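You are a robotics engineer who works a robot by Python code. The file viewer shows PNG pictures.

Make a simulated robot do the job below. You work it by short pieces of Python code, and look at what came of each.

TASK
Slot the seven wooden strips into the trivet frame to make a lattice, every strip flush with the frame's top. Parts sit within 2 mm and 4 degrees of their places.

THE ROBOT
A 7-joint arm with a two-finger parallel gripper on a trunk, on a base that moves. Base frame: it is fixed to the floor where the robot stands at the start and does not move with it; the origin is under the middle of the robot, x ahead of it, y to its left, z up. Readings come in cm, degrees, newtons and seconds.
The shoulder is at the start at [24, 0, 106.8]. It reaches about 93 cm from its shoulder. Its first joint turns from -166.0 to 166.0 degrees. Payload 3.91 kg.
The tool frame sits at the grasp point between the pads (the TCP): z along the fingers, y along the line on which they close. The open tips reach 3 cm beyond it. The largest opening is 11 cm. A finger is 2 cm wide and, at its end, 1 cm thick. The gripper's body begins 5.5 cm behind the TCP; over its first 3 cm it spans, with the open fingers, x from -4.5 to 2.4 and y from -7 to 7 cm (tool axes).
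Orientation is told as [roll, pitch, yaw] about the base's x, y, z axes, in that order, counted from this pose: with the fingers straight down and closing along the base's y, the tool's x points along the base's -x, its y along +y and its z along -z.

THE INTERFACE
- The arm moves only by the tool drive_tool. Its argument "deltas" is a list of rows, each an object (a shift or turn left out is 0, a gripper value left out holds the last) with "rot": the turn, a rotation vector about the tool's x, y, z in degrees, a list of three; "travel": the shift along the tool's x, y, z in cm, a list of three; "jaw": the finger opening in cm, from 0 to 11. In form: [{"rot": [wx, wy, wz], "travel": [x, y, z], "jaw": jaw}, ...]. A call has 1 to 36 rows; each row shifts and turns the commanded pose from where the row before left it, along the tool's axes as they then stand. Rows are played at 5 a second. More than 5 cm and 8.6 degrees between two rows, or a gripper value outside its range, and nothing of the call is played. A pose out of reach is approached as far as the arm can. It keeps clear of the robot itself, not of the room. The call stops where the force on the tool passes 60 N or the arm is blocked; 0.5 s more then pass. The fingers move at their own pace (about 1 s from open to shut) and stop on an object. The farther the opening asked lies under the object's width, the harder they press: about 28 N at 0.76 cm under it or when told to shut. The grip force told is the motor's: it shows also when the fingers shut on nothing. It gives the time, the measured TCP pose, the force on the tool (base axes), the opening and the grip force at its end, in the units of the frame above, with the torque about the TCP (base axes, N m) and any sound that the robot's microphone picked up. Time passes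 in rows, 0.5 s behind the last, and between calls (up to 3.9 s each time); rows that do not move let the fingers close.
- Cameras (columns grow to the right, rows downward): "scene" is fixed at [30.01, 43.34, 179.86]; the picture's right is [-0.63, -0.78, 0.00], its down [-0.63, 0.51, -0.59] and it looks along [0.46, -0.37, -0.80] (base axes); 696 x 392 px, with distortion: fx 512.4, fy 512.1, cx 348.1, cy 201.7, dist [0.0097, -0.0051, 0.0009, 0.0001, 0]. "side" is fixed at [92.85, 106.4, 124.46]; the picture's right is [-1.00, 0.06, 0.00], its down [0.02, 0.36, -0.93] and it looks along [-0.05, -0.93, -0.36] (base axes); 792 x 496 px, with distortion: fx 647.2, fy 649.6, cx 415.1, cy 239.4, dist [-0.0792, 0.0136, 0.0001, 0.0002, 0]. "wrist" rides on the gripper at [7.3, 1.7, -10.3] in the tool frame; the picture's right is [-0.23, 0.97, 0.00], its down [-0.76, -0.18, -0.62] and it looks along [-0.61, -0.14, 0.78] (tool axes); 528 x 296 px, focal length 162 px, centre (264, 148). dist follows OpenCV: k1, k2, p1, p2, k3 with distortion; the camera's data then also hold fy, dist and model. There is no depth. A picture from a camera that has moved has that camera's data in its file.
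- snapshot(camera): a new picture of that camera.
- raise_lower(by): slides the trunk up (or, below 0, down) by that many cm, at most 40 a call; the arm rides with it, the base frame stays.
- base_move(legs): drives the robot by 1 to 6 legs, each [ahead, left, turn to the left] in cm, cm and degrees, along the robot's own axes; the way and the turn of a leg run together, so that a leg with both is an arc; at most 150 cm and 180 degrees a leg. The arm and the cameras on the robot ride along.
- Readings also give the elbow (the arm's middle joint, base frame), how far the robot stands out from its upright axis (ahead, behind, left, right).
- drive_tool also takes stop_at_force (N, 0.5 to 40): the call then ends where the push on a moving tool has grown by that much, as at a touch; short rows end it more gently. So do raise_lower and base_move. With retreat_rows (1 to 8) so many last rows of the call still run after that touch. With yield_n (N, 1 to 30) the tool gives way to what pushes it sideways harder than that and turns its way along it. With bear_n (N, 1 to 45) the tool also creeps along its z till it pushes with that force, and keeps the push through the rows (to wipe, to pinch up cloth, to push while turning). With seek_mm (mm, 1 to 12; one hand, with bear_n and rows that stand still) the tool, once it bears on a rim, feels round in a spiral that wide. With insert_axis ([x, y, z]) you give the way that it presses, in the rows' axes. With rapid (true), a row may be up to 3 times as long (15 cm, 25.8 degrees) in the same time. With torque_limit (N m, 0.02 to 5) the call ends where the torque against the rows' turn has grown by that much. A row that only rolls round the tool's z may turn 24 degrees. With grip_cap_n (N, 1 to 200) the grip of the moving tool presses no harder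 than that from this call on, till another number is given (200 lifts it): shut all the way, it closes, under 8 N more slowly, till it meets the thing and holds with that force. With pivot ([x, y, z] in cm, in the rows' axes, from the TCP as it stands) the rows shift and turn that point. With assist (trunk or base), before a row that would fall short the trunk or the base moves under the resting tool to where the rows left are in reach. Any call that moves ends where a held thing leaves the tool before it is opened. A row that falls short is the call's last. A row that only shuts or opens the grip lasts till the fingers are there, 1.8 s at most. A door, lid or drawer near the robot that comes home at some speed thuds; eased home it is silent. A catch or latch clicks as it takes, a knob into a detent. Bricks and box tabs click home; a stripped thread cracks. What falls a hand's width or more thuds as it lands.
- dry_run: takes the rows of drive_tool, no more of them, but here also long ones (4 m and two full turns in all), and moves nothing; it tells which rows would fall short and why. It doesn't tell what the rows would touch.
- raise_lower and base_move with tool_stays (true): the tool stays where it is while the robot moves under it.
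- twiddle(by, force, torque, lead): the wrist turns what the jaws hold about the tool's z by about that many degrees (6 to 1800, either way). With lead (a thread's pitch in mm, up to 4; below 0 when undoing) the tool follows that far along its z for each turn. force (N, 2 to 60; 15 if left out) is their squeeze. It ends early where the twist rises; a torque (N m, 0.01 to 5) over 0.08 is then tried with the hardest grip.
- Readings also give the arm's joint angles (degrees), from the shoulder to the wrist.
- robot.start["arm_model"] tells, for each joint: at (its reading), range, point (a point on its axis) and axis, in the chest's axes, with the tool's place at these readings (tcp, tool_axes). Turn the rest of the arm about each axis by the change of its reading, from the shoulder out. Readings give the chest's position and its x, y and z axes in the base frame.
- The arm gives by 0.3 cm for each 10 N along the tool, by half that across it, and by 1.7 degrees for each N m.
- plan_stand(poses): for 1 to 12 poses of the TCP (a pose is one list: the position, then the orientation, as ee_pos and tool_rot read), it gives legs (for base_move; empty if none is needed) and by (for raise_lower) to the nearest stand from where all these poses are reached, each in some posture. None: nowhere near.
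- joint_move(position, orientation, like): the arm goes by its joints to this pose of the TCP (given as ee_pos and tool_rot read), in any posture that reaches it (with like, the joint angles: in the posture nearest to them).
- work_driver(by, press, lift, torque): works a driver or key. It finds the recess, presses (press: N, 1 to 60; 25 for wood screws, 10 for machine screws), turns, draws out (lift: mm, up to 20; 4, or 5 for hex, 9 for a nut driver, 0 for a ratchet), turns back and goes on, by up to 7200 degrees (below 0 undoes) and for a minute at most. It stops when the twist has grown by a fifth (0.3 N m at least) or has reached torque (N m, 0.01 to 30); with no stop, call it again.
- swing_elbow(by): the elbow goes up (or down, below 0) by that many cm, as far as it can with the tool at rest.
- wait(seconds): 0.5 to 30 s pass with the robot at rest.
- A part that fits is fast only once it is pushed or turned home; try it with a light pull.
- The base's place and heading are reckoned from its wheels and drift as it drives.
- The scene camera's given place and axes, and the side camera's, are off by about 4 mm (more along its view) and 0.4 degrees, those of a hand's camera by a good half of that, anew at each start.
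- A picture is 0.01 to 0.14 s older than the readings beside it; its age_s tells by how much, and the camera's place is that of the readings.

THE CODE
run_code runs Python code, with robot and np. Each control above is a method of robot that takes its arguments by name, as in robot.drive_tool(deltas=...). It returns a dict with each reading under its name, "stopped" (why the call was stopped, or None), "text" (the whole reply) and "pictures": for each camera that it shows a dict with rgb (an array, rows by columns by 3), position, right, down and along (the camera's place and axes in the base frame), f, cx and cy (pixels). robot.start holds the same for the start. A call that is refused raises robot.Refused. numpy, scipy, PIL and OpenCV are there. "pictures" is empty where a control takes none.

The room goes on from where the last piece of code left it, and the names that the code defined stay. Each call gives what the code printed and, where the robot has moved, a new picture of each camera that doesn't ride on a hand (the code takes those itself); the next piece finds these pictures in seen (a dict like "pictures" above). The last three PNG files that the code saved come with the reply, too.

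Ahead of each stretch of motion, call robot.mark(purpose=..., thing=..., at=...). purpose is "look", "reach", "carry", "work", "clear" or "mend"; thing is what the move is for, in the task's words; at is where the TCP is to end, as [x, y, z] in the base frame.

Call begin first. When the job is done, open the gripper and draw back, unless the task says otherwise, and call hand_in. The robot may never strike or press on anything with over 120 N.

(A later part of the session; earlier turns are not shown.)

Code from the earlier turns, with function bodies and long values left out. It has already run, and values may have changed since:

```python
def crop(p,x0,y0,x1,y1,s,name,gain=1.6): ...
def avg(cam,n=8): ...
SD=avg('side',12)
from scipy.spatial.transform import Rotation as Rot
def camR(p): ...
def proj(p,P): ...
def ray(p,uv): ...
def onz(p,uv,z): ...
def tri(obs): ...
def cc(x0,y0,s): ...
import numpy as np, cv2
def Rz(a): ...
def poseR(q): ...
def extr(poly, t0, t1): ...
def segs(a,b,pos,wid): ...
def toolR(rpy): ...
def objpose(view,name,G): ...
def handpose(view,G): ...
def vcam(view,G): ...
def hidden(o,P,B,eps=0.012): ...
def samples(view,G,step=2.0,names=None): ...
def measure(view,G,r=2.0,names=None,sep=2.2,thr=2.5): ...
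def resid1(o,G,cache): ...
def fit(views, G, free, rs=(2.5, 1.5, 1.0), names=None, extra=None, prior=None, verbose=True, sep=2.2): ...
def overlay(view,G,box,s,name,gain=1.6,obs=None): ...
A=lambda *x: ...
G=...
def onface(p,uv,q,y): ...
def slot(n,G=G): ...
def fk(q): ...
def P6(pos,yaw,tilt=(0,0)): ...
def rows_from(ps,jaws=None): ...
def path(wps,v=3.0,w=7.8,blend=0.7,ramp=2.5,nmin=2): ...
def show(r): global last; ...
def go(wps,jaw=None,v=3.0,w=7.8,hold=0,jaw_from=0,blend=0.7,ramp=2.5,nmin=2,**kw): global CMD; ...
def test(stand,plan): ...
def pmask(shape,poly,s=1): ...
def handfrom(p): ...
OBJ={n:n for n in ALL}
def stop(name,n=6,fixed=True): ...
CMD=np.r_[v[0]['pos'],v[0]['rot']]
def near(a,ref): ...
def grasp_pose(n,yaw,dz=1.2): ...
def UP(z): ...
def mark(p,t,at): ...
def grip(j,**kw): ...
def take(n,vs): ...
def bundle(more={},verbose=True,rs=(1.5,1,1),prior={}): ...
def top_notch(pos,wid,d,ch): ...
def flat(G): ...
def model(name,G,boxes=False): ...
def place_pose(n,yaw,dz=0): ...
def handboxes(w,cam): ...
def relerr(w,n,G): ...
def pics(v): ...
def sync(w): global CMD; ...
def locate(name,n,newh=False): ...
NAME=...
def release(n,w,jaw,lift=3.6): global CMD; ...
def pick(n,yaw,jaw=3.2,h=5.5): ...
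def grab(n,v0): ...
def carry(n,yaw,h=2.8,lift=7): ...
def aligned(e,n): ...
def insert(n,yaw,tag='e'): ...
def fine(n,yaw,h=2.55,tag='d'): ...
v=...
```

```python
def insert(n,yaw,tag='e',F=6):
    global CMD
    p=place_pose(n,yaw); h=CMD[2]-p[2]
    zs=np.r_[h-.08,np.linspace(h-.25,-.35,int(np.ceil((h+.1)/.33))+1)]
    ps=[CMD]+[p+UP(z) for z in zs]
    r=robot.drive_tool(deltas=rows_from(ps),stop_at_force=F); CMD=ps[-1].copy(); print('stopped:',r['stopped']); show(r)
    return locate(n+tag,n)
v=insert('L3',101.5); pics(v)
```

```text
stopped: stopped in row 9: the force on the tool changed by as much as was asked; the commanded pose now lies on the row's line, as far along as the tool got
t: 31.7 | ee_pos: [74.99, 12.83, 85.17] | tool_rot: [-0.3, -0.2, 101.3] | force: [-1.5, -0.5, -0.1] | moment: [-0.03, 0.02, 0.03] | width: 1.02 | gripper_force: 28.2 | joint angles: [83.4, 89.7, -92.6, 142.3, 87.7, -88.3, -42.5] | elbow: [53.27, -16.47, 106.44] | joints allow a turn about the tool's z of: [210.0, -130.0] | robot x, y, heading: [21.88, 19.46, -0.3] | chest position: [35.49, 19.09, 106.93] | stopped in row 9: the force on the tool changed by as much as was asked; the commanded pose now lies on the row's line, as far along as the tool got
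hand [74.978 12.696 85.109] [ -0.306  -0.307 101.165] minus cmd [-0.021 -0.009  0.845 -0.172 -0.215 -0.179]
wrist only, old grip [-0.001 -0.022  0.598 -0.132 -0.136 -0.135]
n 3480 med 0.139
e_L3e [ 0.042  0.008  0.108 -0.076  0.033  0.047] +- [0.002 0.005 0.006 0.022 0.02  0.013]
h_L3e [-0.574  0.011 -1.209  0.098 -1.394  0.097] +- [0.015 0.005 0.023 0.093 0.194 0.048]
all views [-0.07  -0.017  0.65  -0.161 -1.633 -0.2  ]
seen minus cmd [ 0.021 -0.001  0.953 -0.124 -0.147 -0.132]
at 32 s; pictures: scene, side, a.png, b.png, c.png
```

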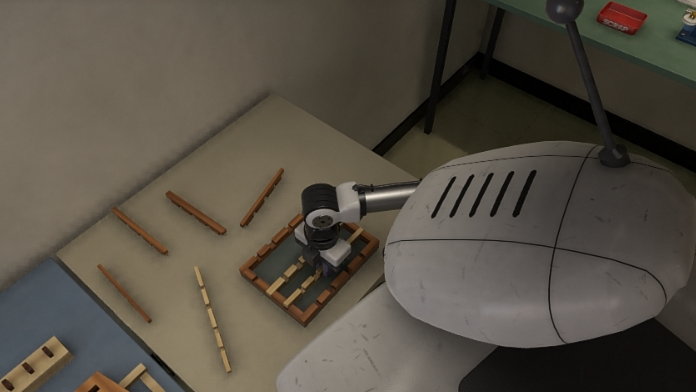

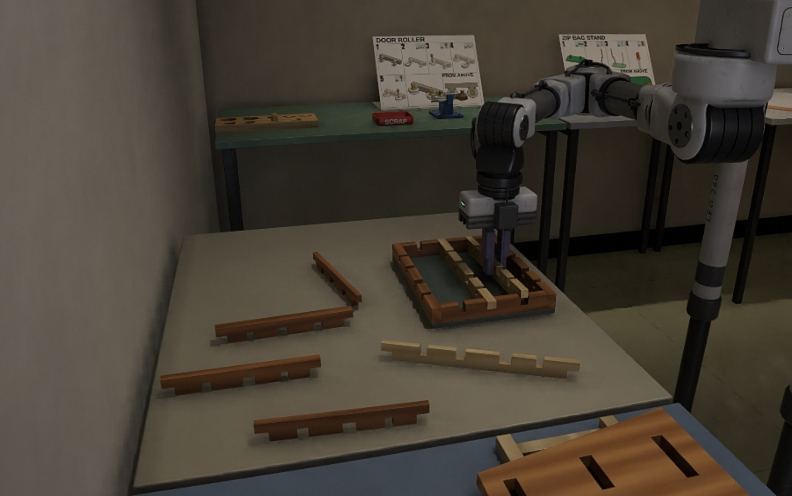

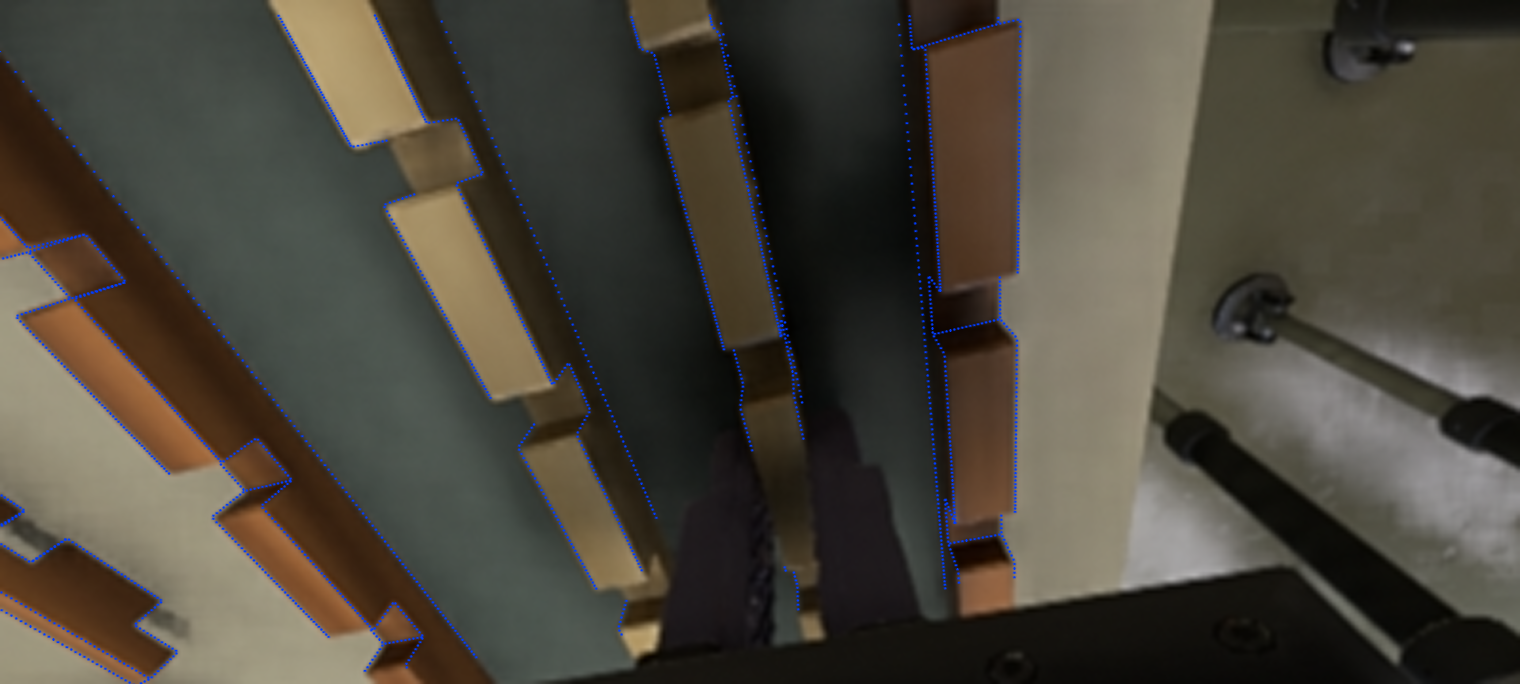

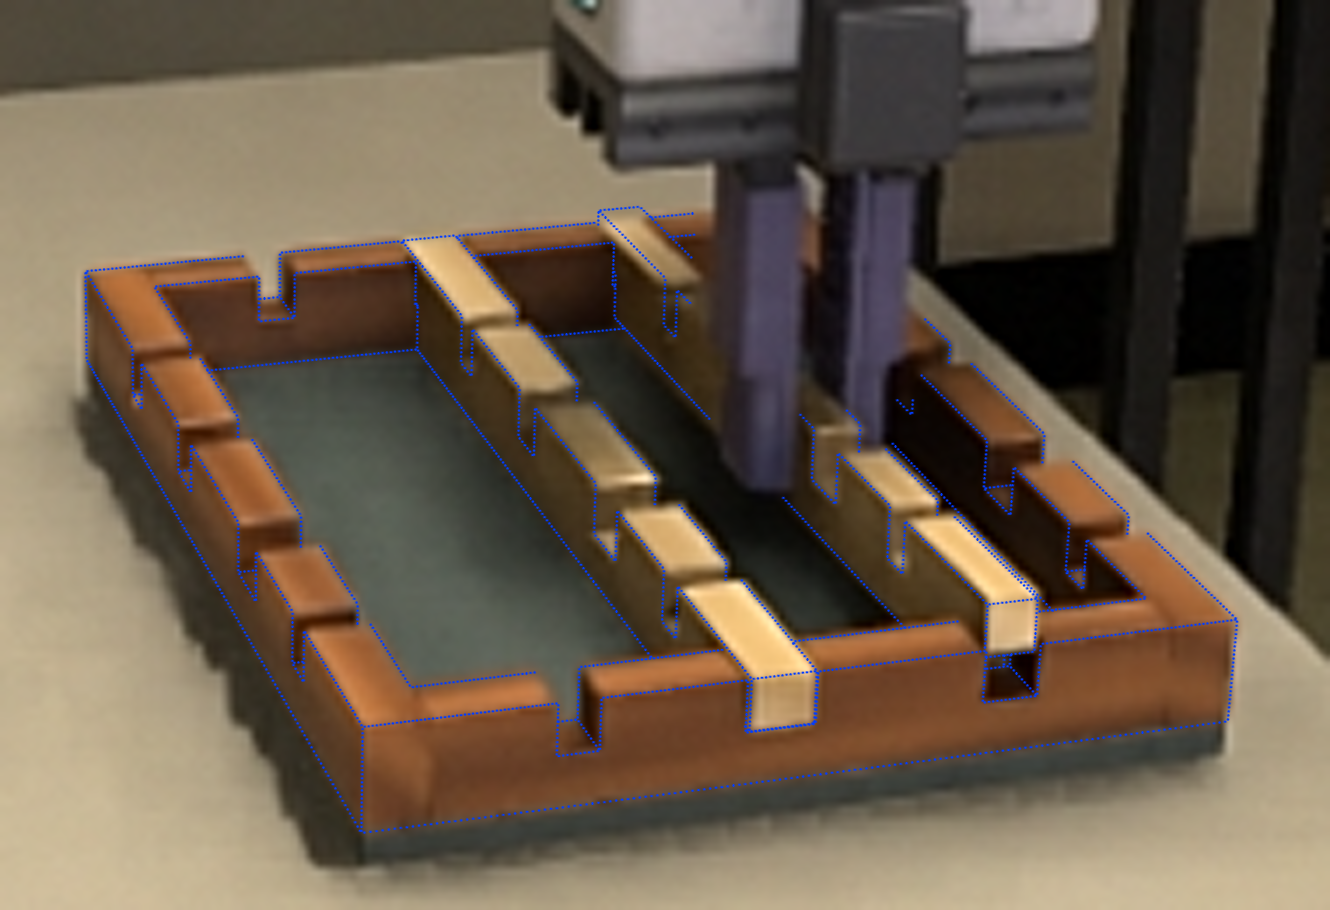

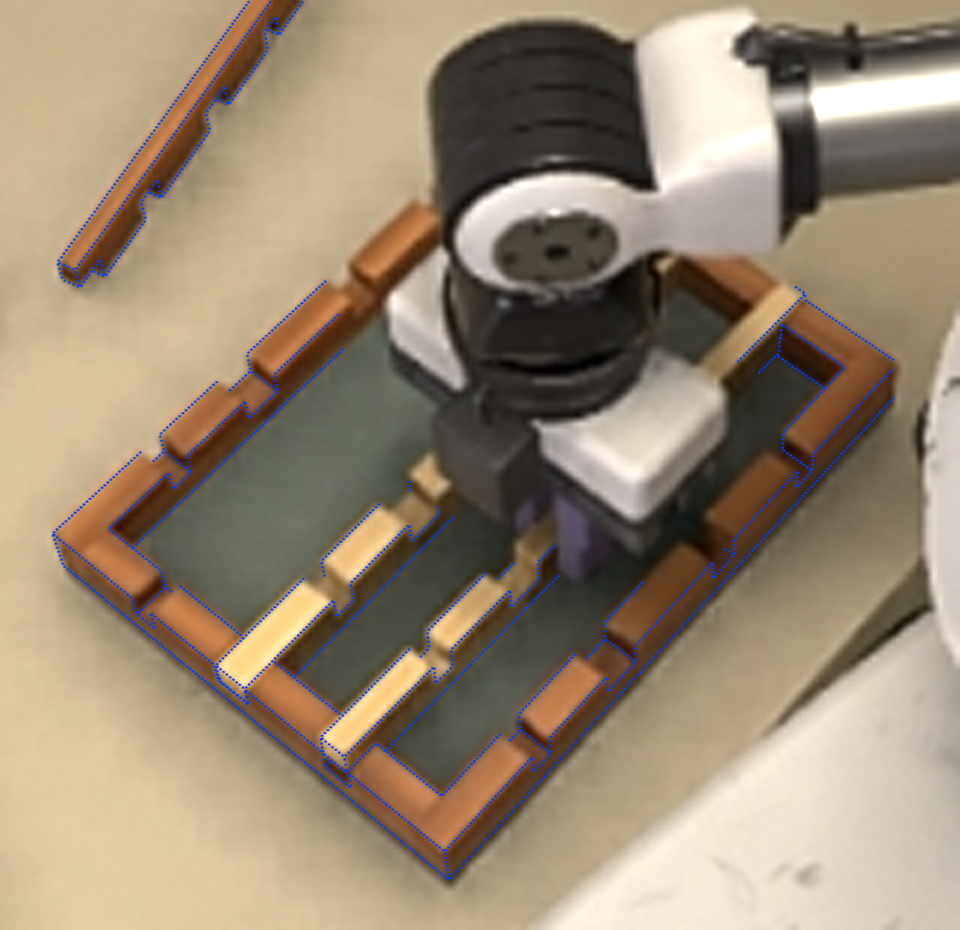

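```python
v[2]['pic']=avg('side',12); v[1]['pic']=avg('scene',8)
k=OBJ['L3']
for i in range(2): fit(v,G,{'e_L3e':.3,k:[.2,.05,.2,.2,2,.3]},rs=(1.5,1,1),sep=1.8)
print(relerr(v[0],'L3',G))
crop(v[2]['pic'],475,275,545,320,20,'a.png',2)
overlay(v[2],G,(475,275,545,320),20,'b.png',2)
crop(SD,475,275,545,320,20,'c.png',2)
```

```text
n 3492 med 0.138
e_L3e [ 0.042  0.008  0.103 -0.089  0.02   0.049] +- [0.002 0.005 0.006 0.022 0.02  0.013]
h_L3e [-0.577  0.002 -1.286  0.073 -2.328  0.216] +- [0.037 0.005 0.017 0.154 0.111 0.049]
n 3489 med 0.136
e_L3e [ 0.042  0.008  0.104 -0.087  0.021  0.047] +- [0.002 0.005 0.006 0.022 0.02  0.013]
h_L3e [-0.578  0.002 -1.287  0.055 -2.319  0.219] +- [0.037 0.005 0.017 0.155 0.111 0.049]
[-0.074 -0.026  0.568 -0.215 -2.544 -0.073]
at 32 s; pictures: a.png, b.png, c.png
```

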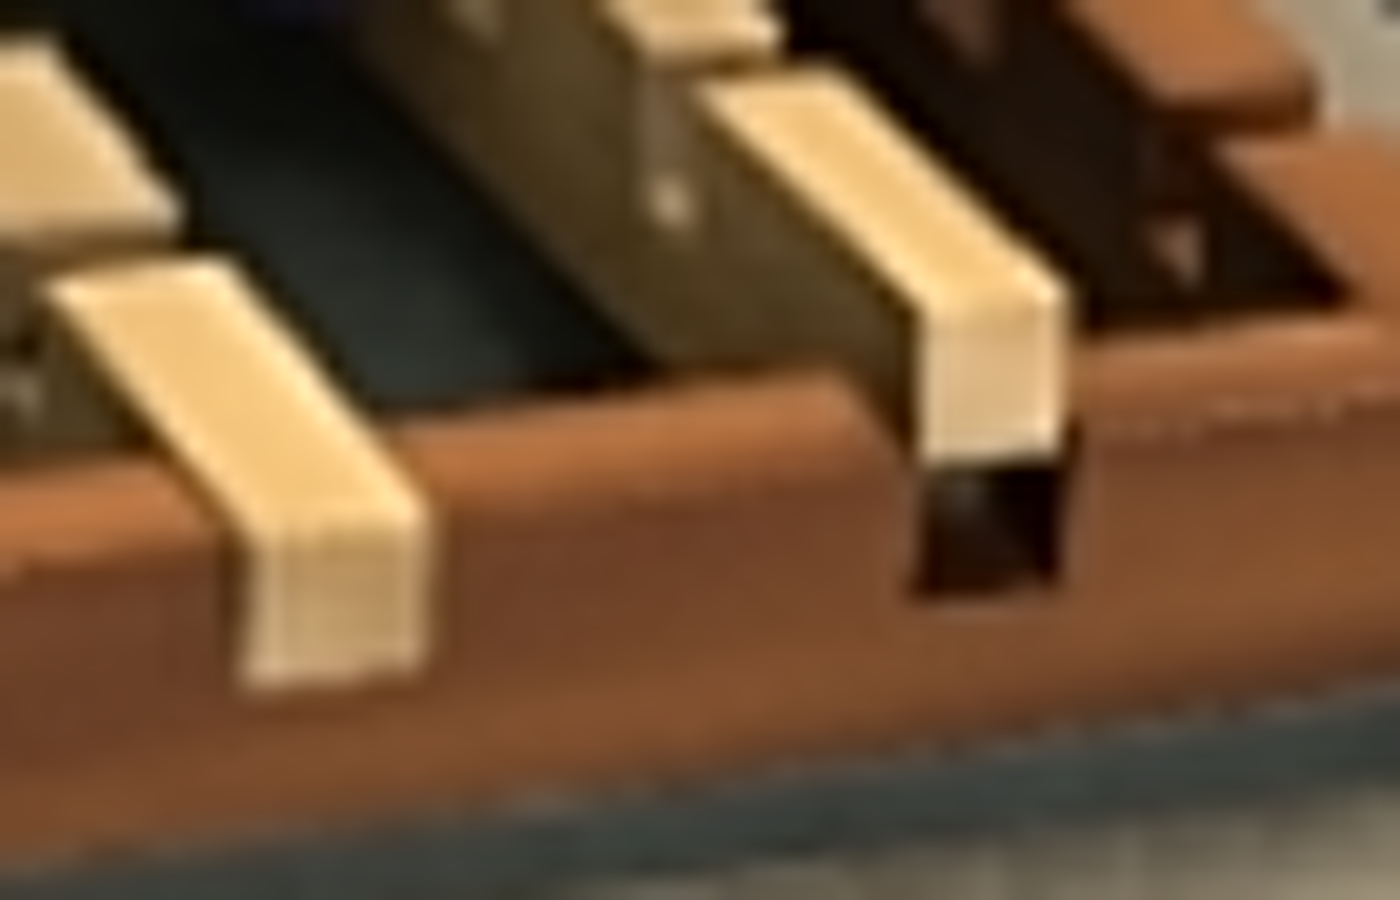

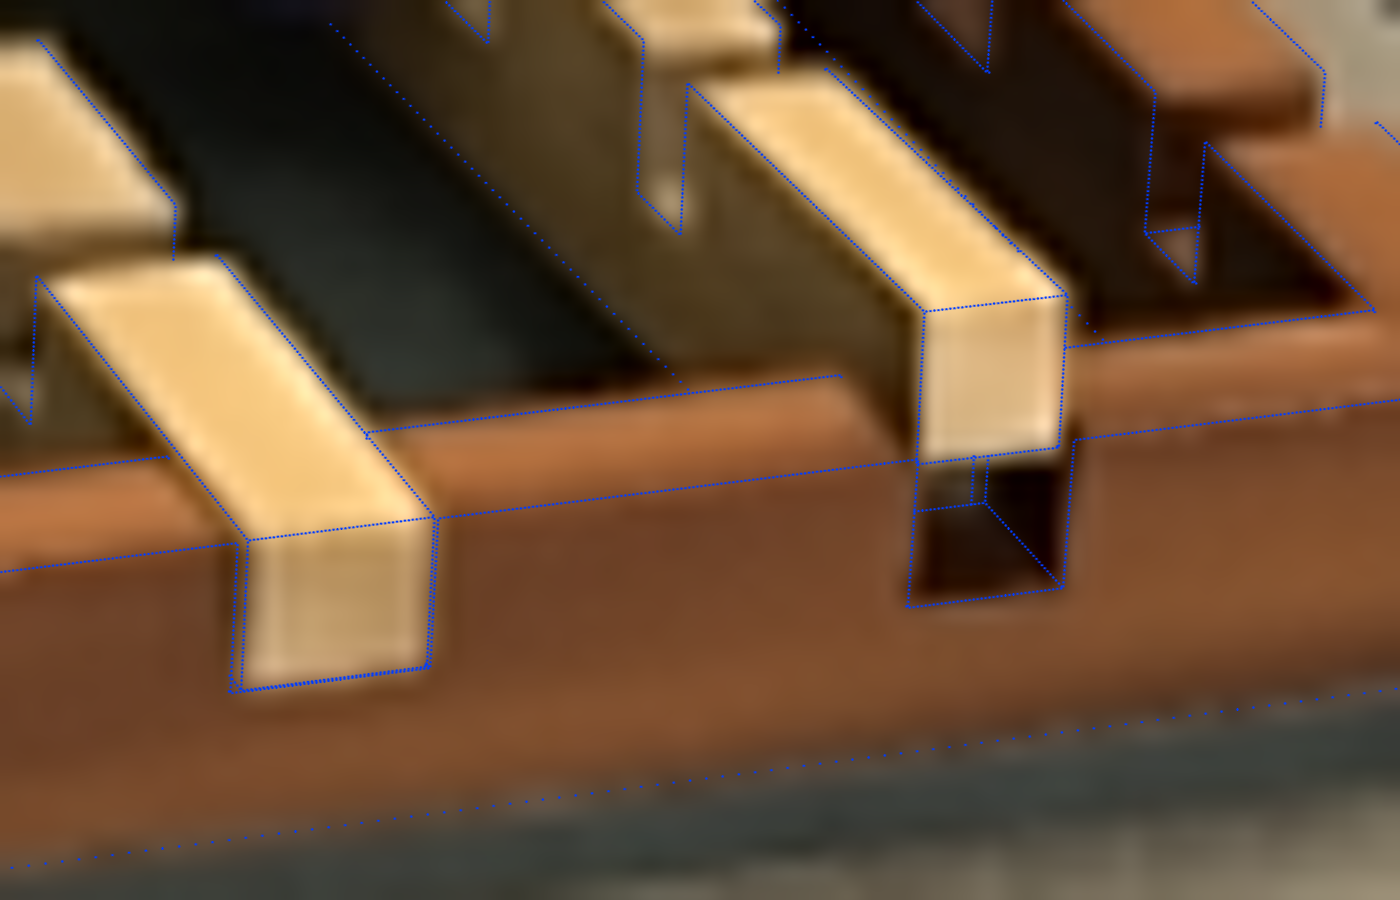

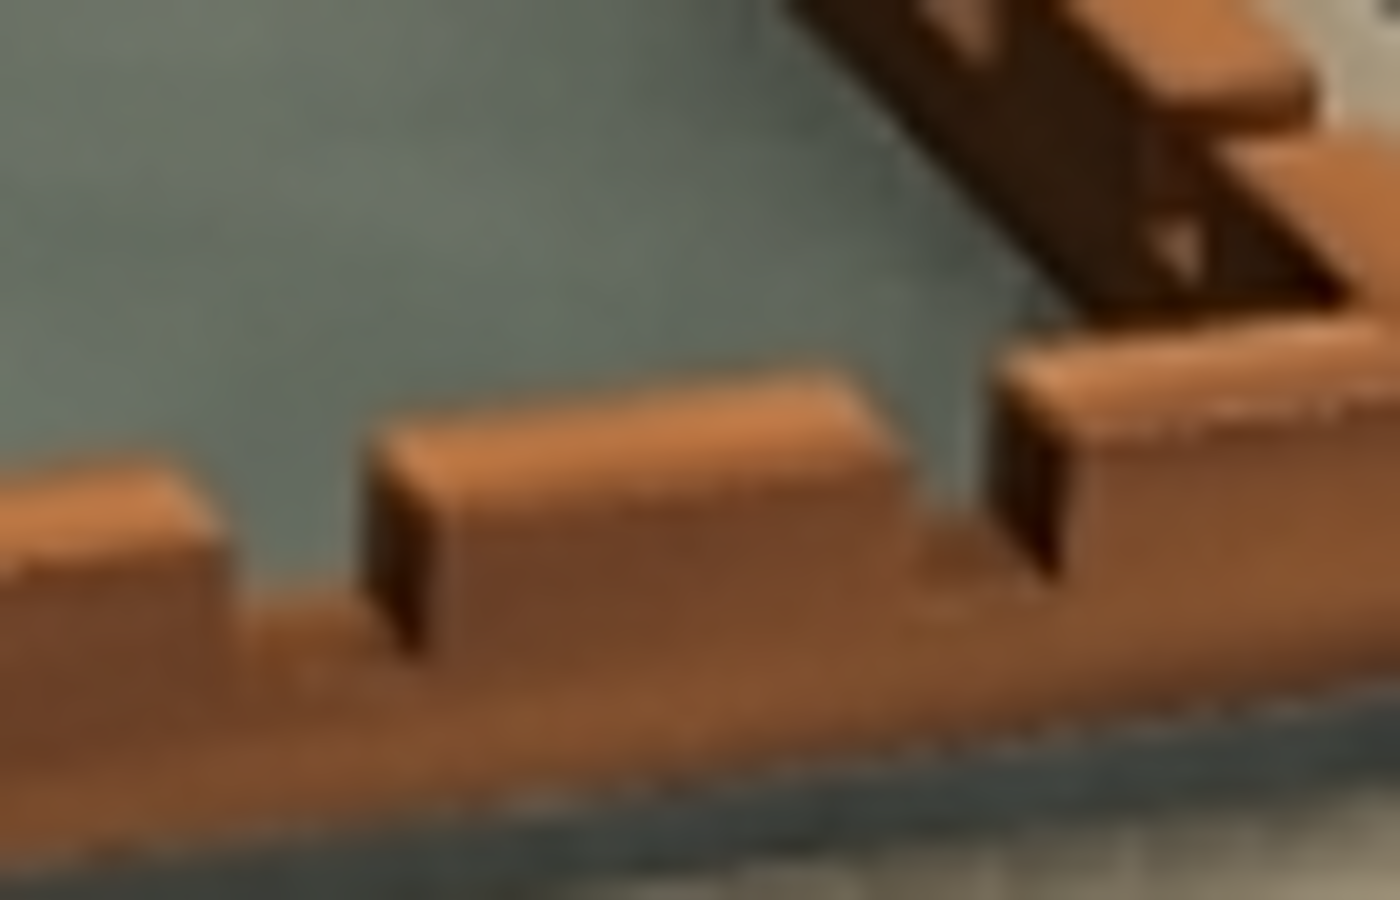

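```python
Rs,ts=slot('L3'); a=CMD+np.r_[Rs@A(0.02,0.06,0.0),0,0,0.12]; b=a+np.r_[Rs@A(0.03,0,-0.85),0,1.2,0]
mark('mend',NAME['L3'],b+UP(.28))
ps=[CMD,a,a]+[a+(b-a)*s for s in np.linspace(.2,1,5)]
r=robot.drive_tool(deltas=rows_from(ps),stop_at_force=12); CMD=b.copy(); print(r['stopped']); show(r)
G[OBJ['L3']][4]=-1.0
v=locate('L3f','L3'); pics(v)
```

```text
None
t: 33.3 | ee_pos: [74.87, 12.88, 84.55] | tool_rot: [-0.4, 1.7, 101.4] | force: [0.7, 0.3, 6.3] | moment: [-0.21, -0.05, -0.02] | width: 1.02 | gripper_force: 28.4 | joint angles: [82.3, 90.0, -94.0, 142.9, 85.4, -88.6, -40.9] | elbow: [53.97, -16.12, 106.88] | joints allow a turn about the tool's z of: [210.0, -130.0] | robot x, y, heading: [21.88, 19.46, -0.3] | chest position: [35.46, 19.1, 106.95]
hand [74.986 12.8   84.752] [ -0.411   1.608 101.304] minus cmd [ 0.035  0.059  0.386 -0.152  0.647 -0.028]
wrist only, old grip [-0.001 -0.008  0.004 -0.314  0.621  0.052]
n 3469 med 0.14
e_L3f [-0.01   0.013 -0.123 -0.017  0.03   0.03 ] +- [0.002 0.007 0.006 0.022 0.019 0.016]
h_L3f [-0.576  0.005 -1.268  0.07  -1.553  0.067] +- [0.016 0.005 0.018 0.094 0.119 0.043]
all views [ 0.003 -0.006  0.022 -0.306  0.066 -0.103]
seen minus cmd [ 0.025  0.073  0.263 -0.119  0.658  0.003]
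at 33 s; pictures: scene, side, a.png, b.png, c.png
```

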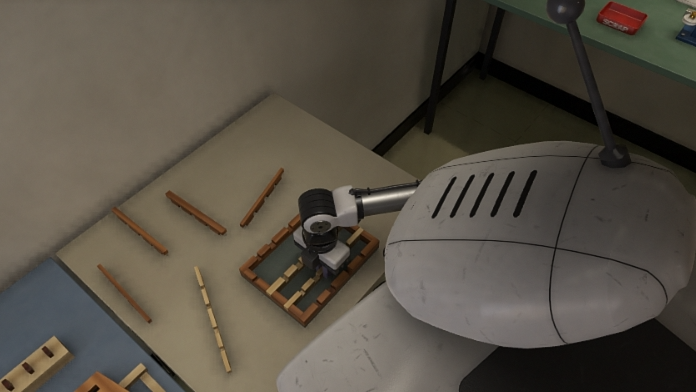

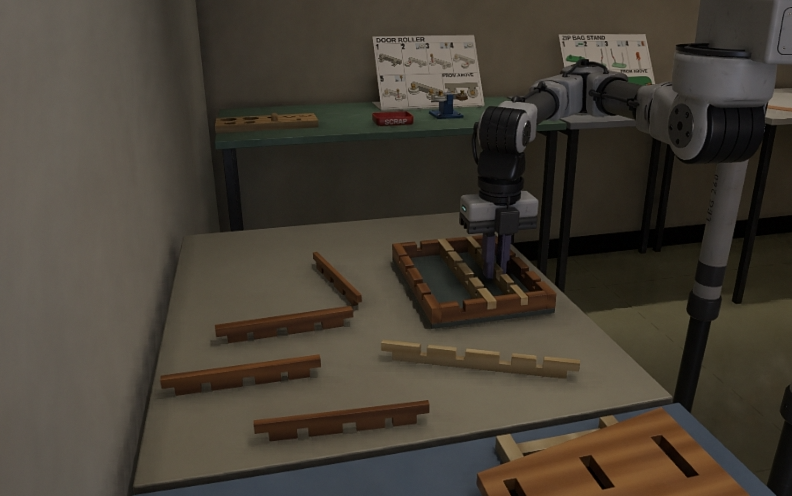

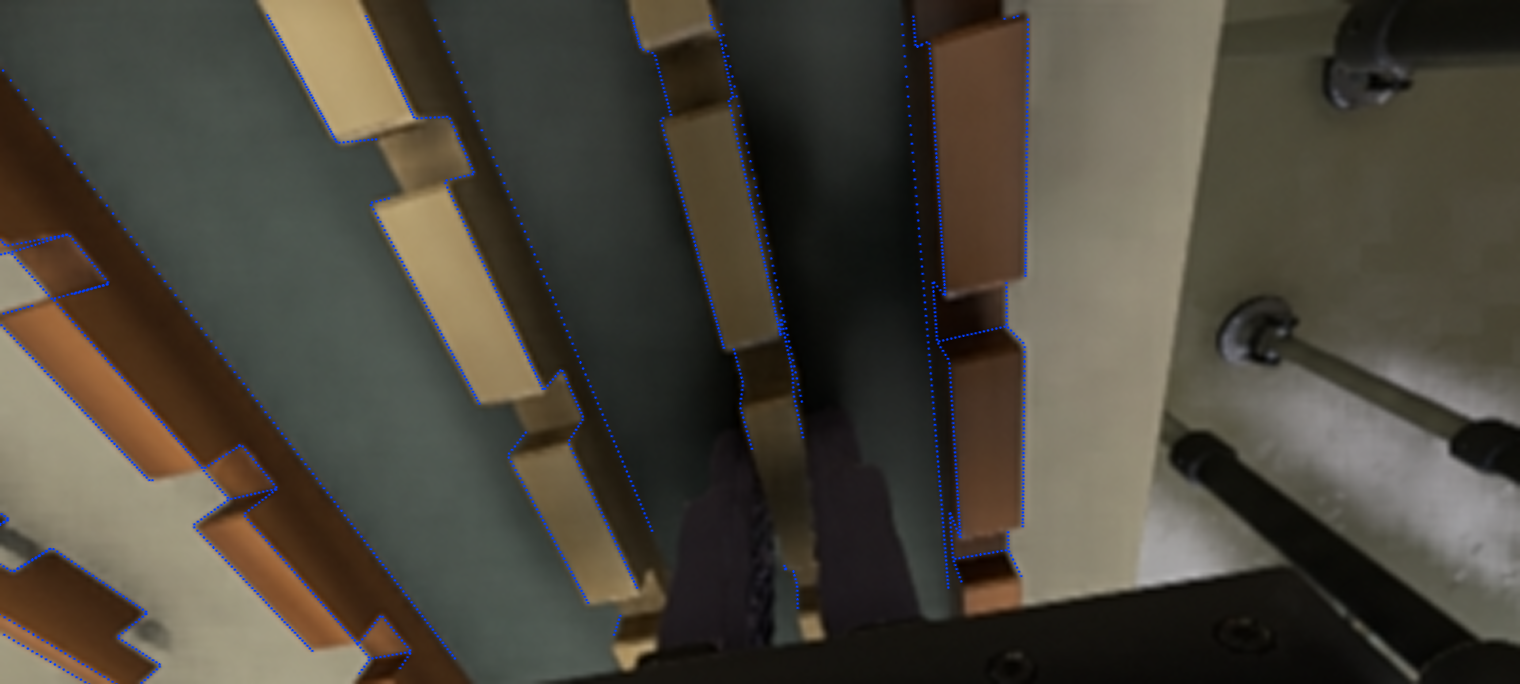

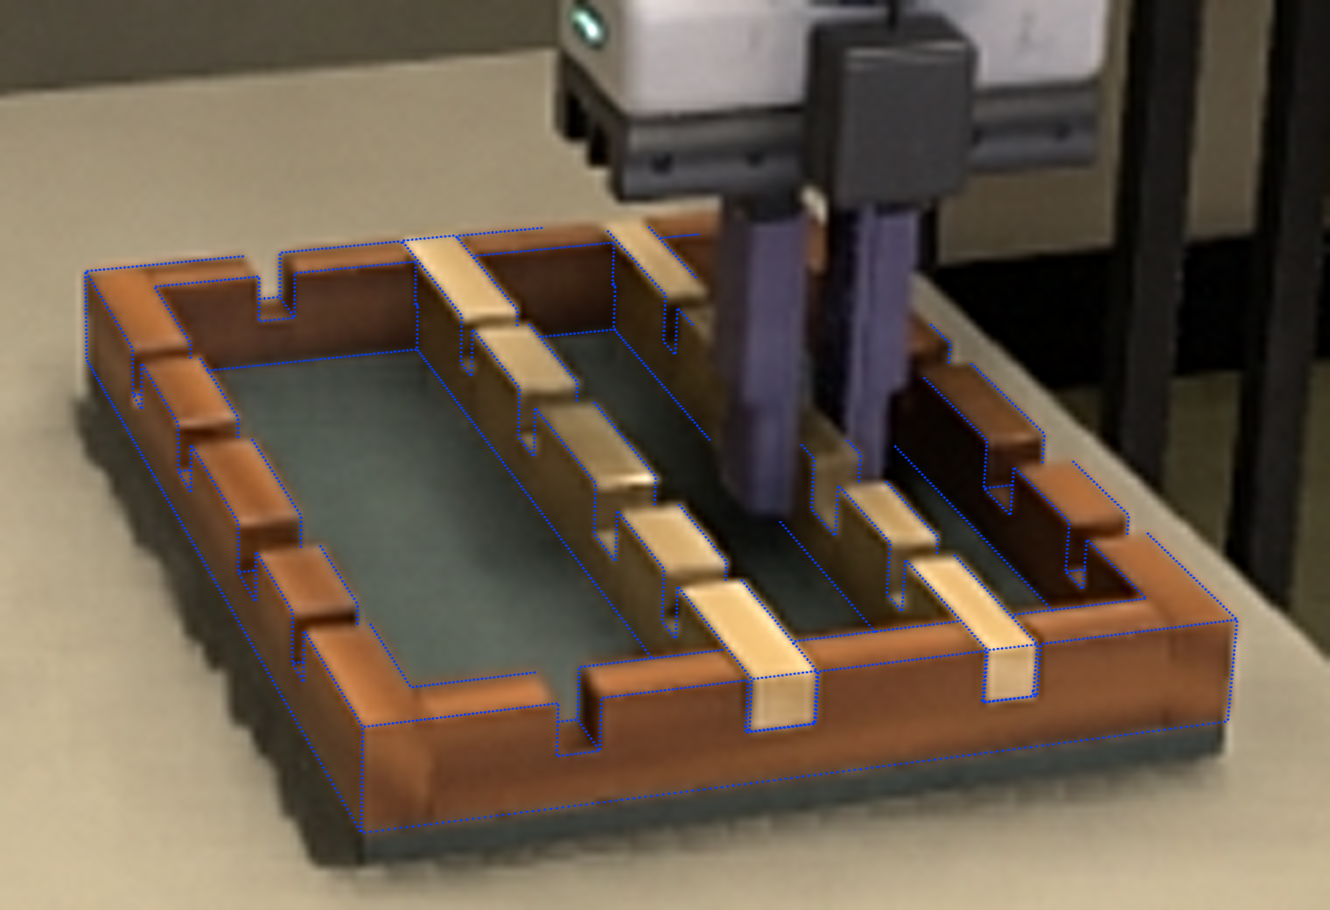

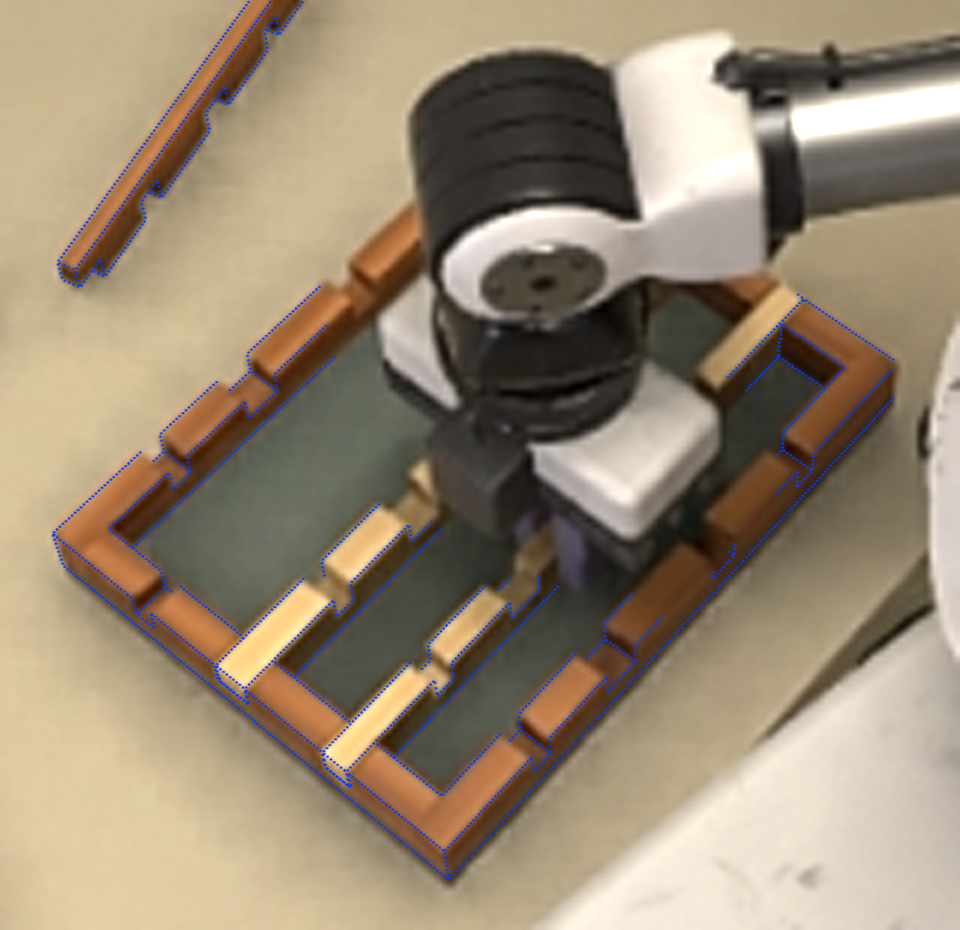

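```python
CMD[4]-=0.45
release('L3',v[0],2.6)
v=pick('L1',165.5,jaw=3.0)
overlay(v[0],G,(60,0,460,180),3.8,'a.png',1.2)
```

```text
stopped None
t: 35.5 | ee_pos: [74.94, 12.78, 87.87] | tool_rot: [-0.2, 1.3, 101.4] | force: [-0.4, 0.1, -0.7] | moment: [-0.04, -0.02, 0.03] | width: 2.61 | gripper_force: 0.1 | joint angles: [82.6, 91.7, -87.7, 142.8, 91.8, -91.0, -41.4] | elbow: [53.74, -16.1, 108.07] | joints allow a turn about the tool's z of: [210.0, -130.0] | robot x, y, heading: [21.88, 19.46, -0.3] | chest position: [35.49, 19.09, 106.94]
every row is in reach
cmd [ 80.567  37.056  83.715   0.      0.    165.55 ] rows 14 stopped: None
t: 38.6 | ee_pos: [80.29, 37.07, 83.34] | tool_rot: [0.3, 0.2, 165.5] | force: [-0.2, 0.1, 0.0] | moment: [0.0, 0.01, 0.0] | width: 3.04 | gripper_force: 0.2 | joint angles: [35.0, 88.7, -94.1, 125.4, 86.5, -87.7, -75.2] | elbow: [77.23, 1.06, 105.74] | joints allow a turn about the tool's z of: [250.0, -90.0] | robot x, y, heading: [21.88, 19.46, -0.3] | chest position: [35.61, 19.15, 106.63]
hand [80.411 37.208 83.383] [  0.192   0.013 165.341] minus cmd [-0.155  0.152 -0.332  0.192  0.013 -0.21 ]
seen minus cmd [ 0.014  0.052 -0.271  0.315  0.118 -0.101]
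strip in hand frame [-0.497  0.047 -1.08 ]
at 39 s; pictures: scene, side, a.png
```

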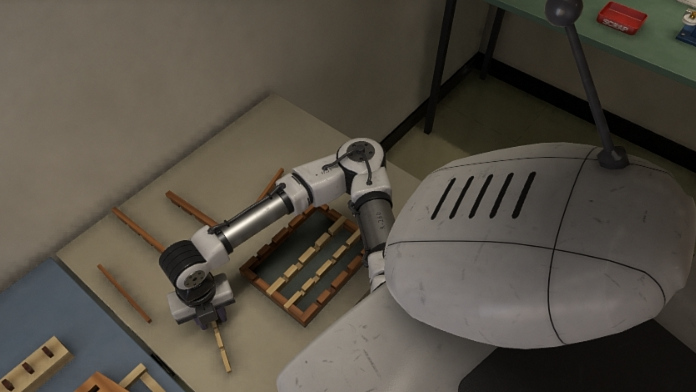

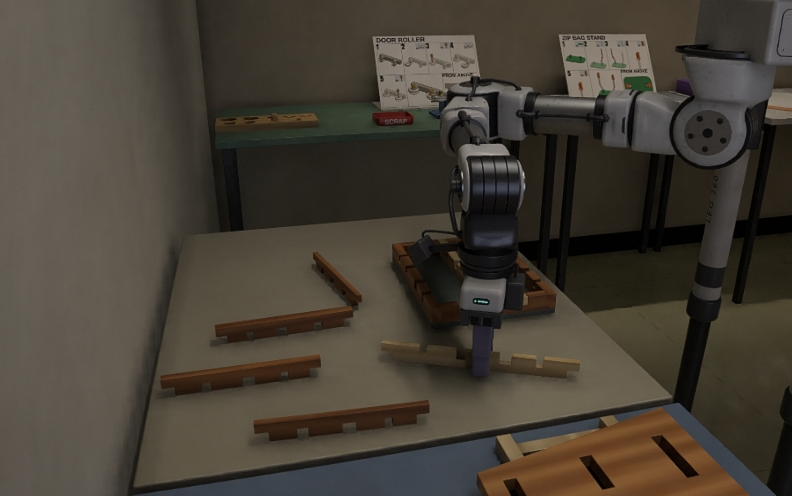

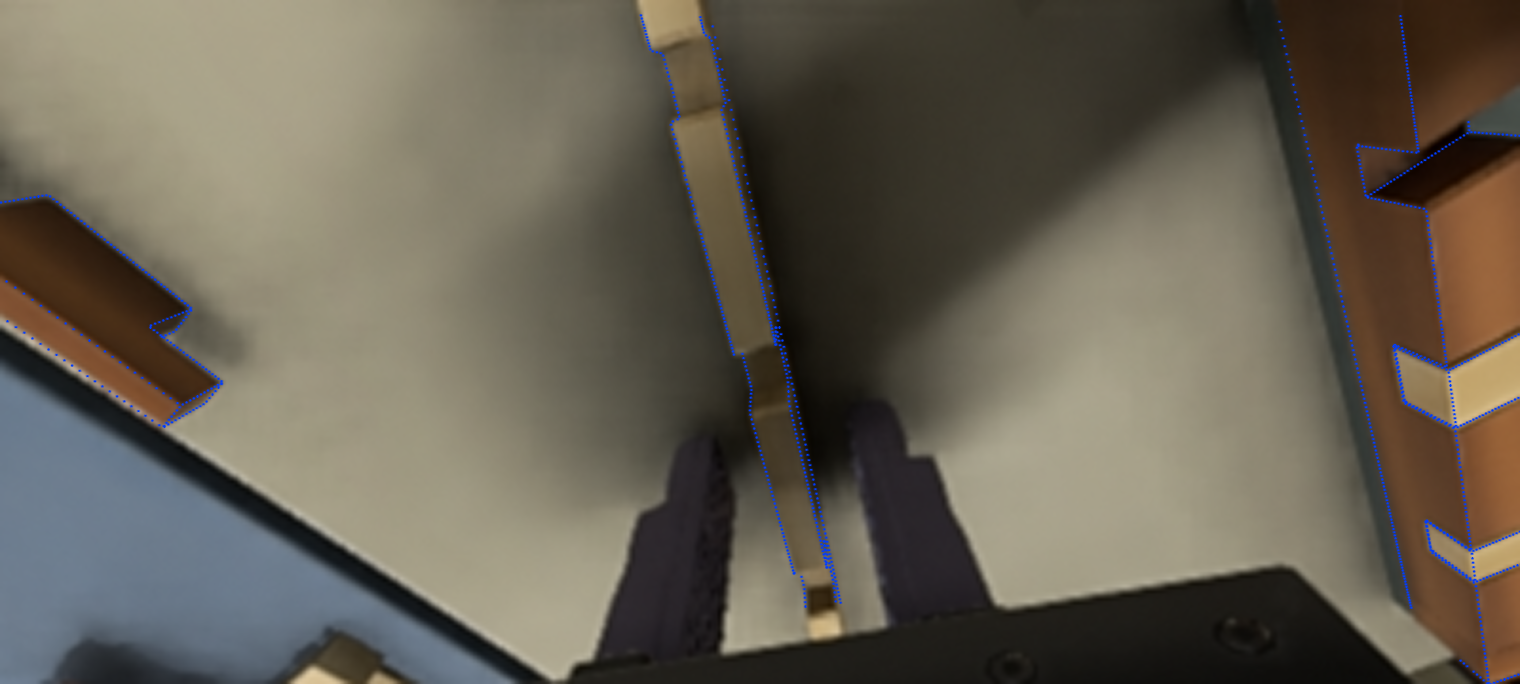

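```python
v=grab('L1',v)
assert 0.6<last['width']<0.85
v=carry('L1',101.5,h=3.2)
v=fine('L1',101.5); pics(v)
```

```text
t: 39.4 | ee_pos: [80.29, 37.07, 83.34] | tool_rot: [0.3, 0.2, 165.5] | force: [-0.1, -0.3, 0.8] | mean force: [-0.25, -0.09, 0.21] | moment: [0.01, 0.0, 0.01] | width: 0.71 | gripper_force: 28.5 | joint angles: [35.0, 88.7, -94.1, 125.4, 86.5, -87.7, -75.1] | elbow: [76.84, 1.25, 105.69] | joints allow a turn about the tool's z of: [250.0, -90.0] | robot x, y, heading: [21.88, 19.46, -0.3] | chest position: [35.61, 19.15, 106.63]
in hand [-0.497  0.    -1.08   0.    -0.118  0.   ]
hand [80.417 37.211 83.38 ] [  0.173   0.037 165.332] minus cmd [-0.164  0.103 -0.063 -0.141 -0.081 -0.117]
n 2819 med 0.146
e_L1b [ 0.161 -0.104  0.06  -0.132 -0.065  0.116] +- [0.005 0.005 0.004 0.034 0.028 0.016]
h_L1 [-0.498  0.005 -1.073  0.029 -0.138  0.028] +- [0.011 0.005 0.007 0.09  0.05  0.049]
every row is in reach
cmd [ 84.121  14.56   87.628  -0.029   0.138 101.487] rows 14 stopped: None
t: 42.7 | ee_pos: [84.19, 14.58, 87.57] | tool_rot: [0.0, -0.1, 101.5] | force: [-0.3, 1.2, -1.0] | moment: [0.02, 0.0, -0.01] | width: 0.71 | gripper_force: 27.8 | joint angles: [69.8, 91.8, -88.8, 126.4, 92.3, -89.9, -45.1] | elbow: [61.33, -13.68, 107.83] | joints allow a turn about the tool's z of: [220.0, -120.0] | robot x, y, heading: [21.88, 19.46, -0.3] | chest position: [35.61, 19.15, 106.61]
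hand [84.141 14.576 87.595] [ -0.006  -0.193 101.454] minus cmd [ 0.019  0.017 -0.033  0.024 -0.332 -0.033]
wrist only, old grip [-0.085 -0.063  3.225  0.037 -0.316 -0.065]
n 3509 med 0.127
e_L1c [ 0.061 -0.092  0.059 -0.023  0.005 -0.032] +- [0.003 0.007 0.003 0.026 0.014 0.014]
h_L1c [-0.516  0.008 -1.076  0.077  0.045  0.081] +- [0.014 0.005 0.016 0.091 0.112 0.041]
all views [-0.102 -0.06   3.221  0.081 -0.127 -0.013]
seen minus cmd [ 0.08  -0.075  0.026  0.034 -0.31  -0.065]
cmd [ 84.121  14.575  86.982  -0.077  -0.045 101.434] rows 2 stopped: None
t: 43.3 | ee_pos: [84.0, 14.64, 86.9] | tool_rot: [0.0, -0.1, 101.6] | force: [0.4, -0.2, -1.3] | moment: [0.01, 0.01, -0.01] | width: 0.71 | gripper_force: 27.7 | joint angles: [69.8, 91.3, -89.6, 126.6, 91.4, -89.5, -44.9] | elbow: [61.37, -13.58, 107.51] | joints allow a turn about the tool's z of: [220.0, -120.0] | robot x, y, heading: [21.88, 19.46, -0.3] | chest position: [35.61, 19.15, 106.61]
hand [84.083 14.518 86.869] [ -0.004  -0.148 101.445] minus cmd [-0.037 -0.056 -0.113  0.073 -0.102  0.011]
wrist only, old grip [-0.028 -0.003  2.541  0.104 -0.159  0.043]
n 3539 med 0.127
e_L1d [0.048 0.027 0.105 0.051 0.043 0.034] +- [0.003 0.006 0.003 0.026 0.013 0.014]
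h_L1d [-0.521  0.004 -1.082  0.128 -0.014  0.081] +- [0.013 0.005 0.017 0.091 0.114 0.041]
all views [-0.033 -0.007  2.534  0.155 -0.22   0.044]
seen minus cmd [ 0.011 -0.029 -0.008  0.105 -0.161  0.044]
at 43 s; pictures: scene, side, a.png, b.png, c.png
```

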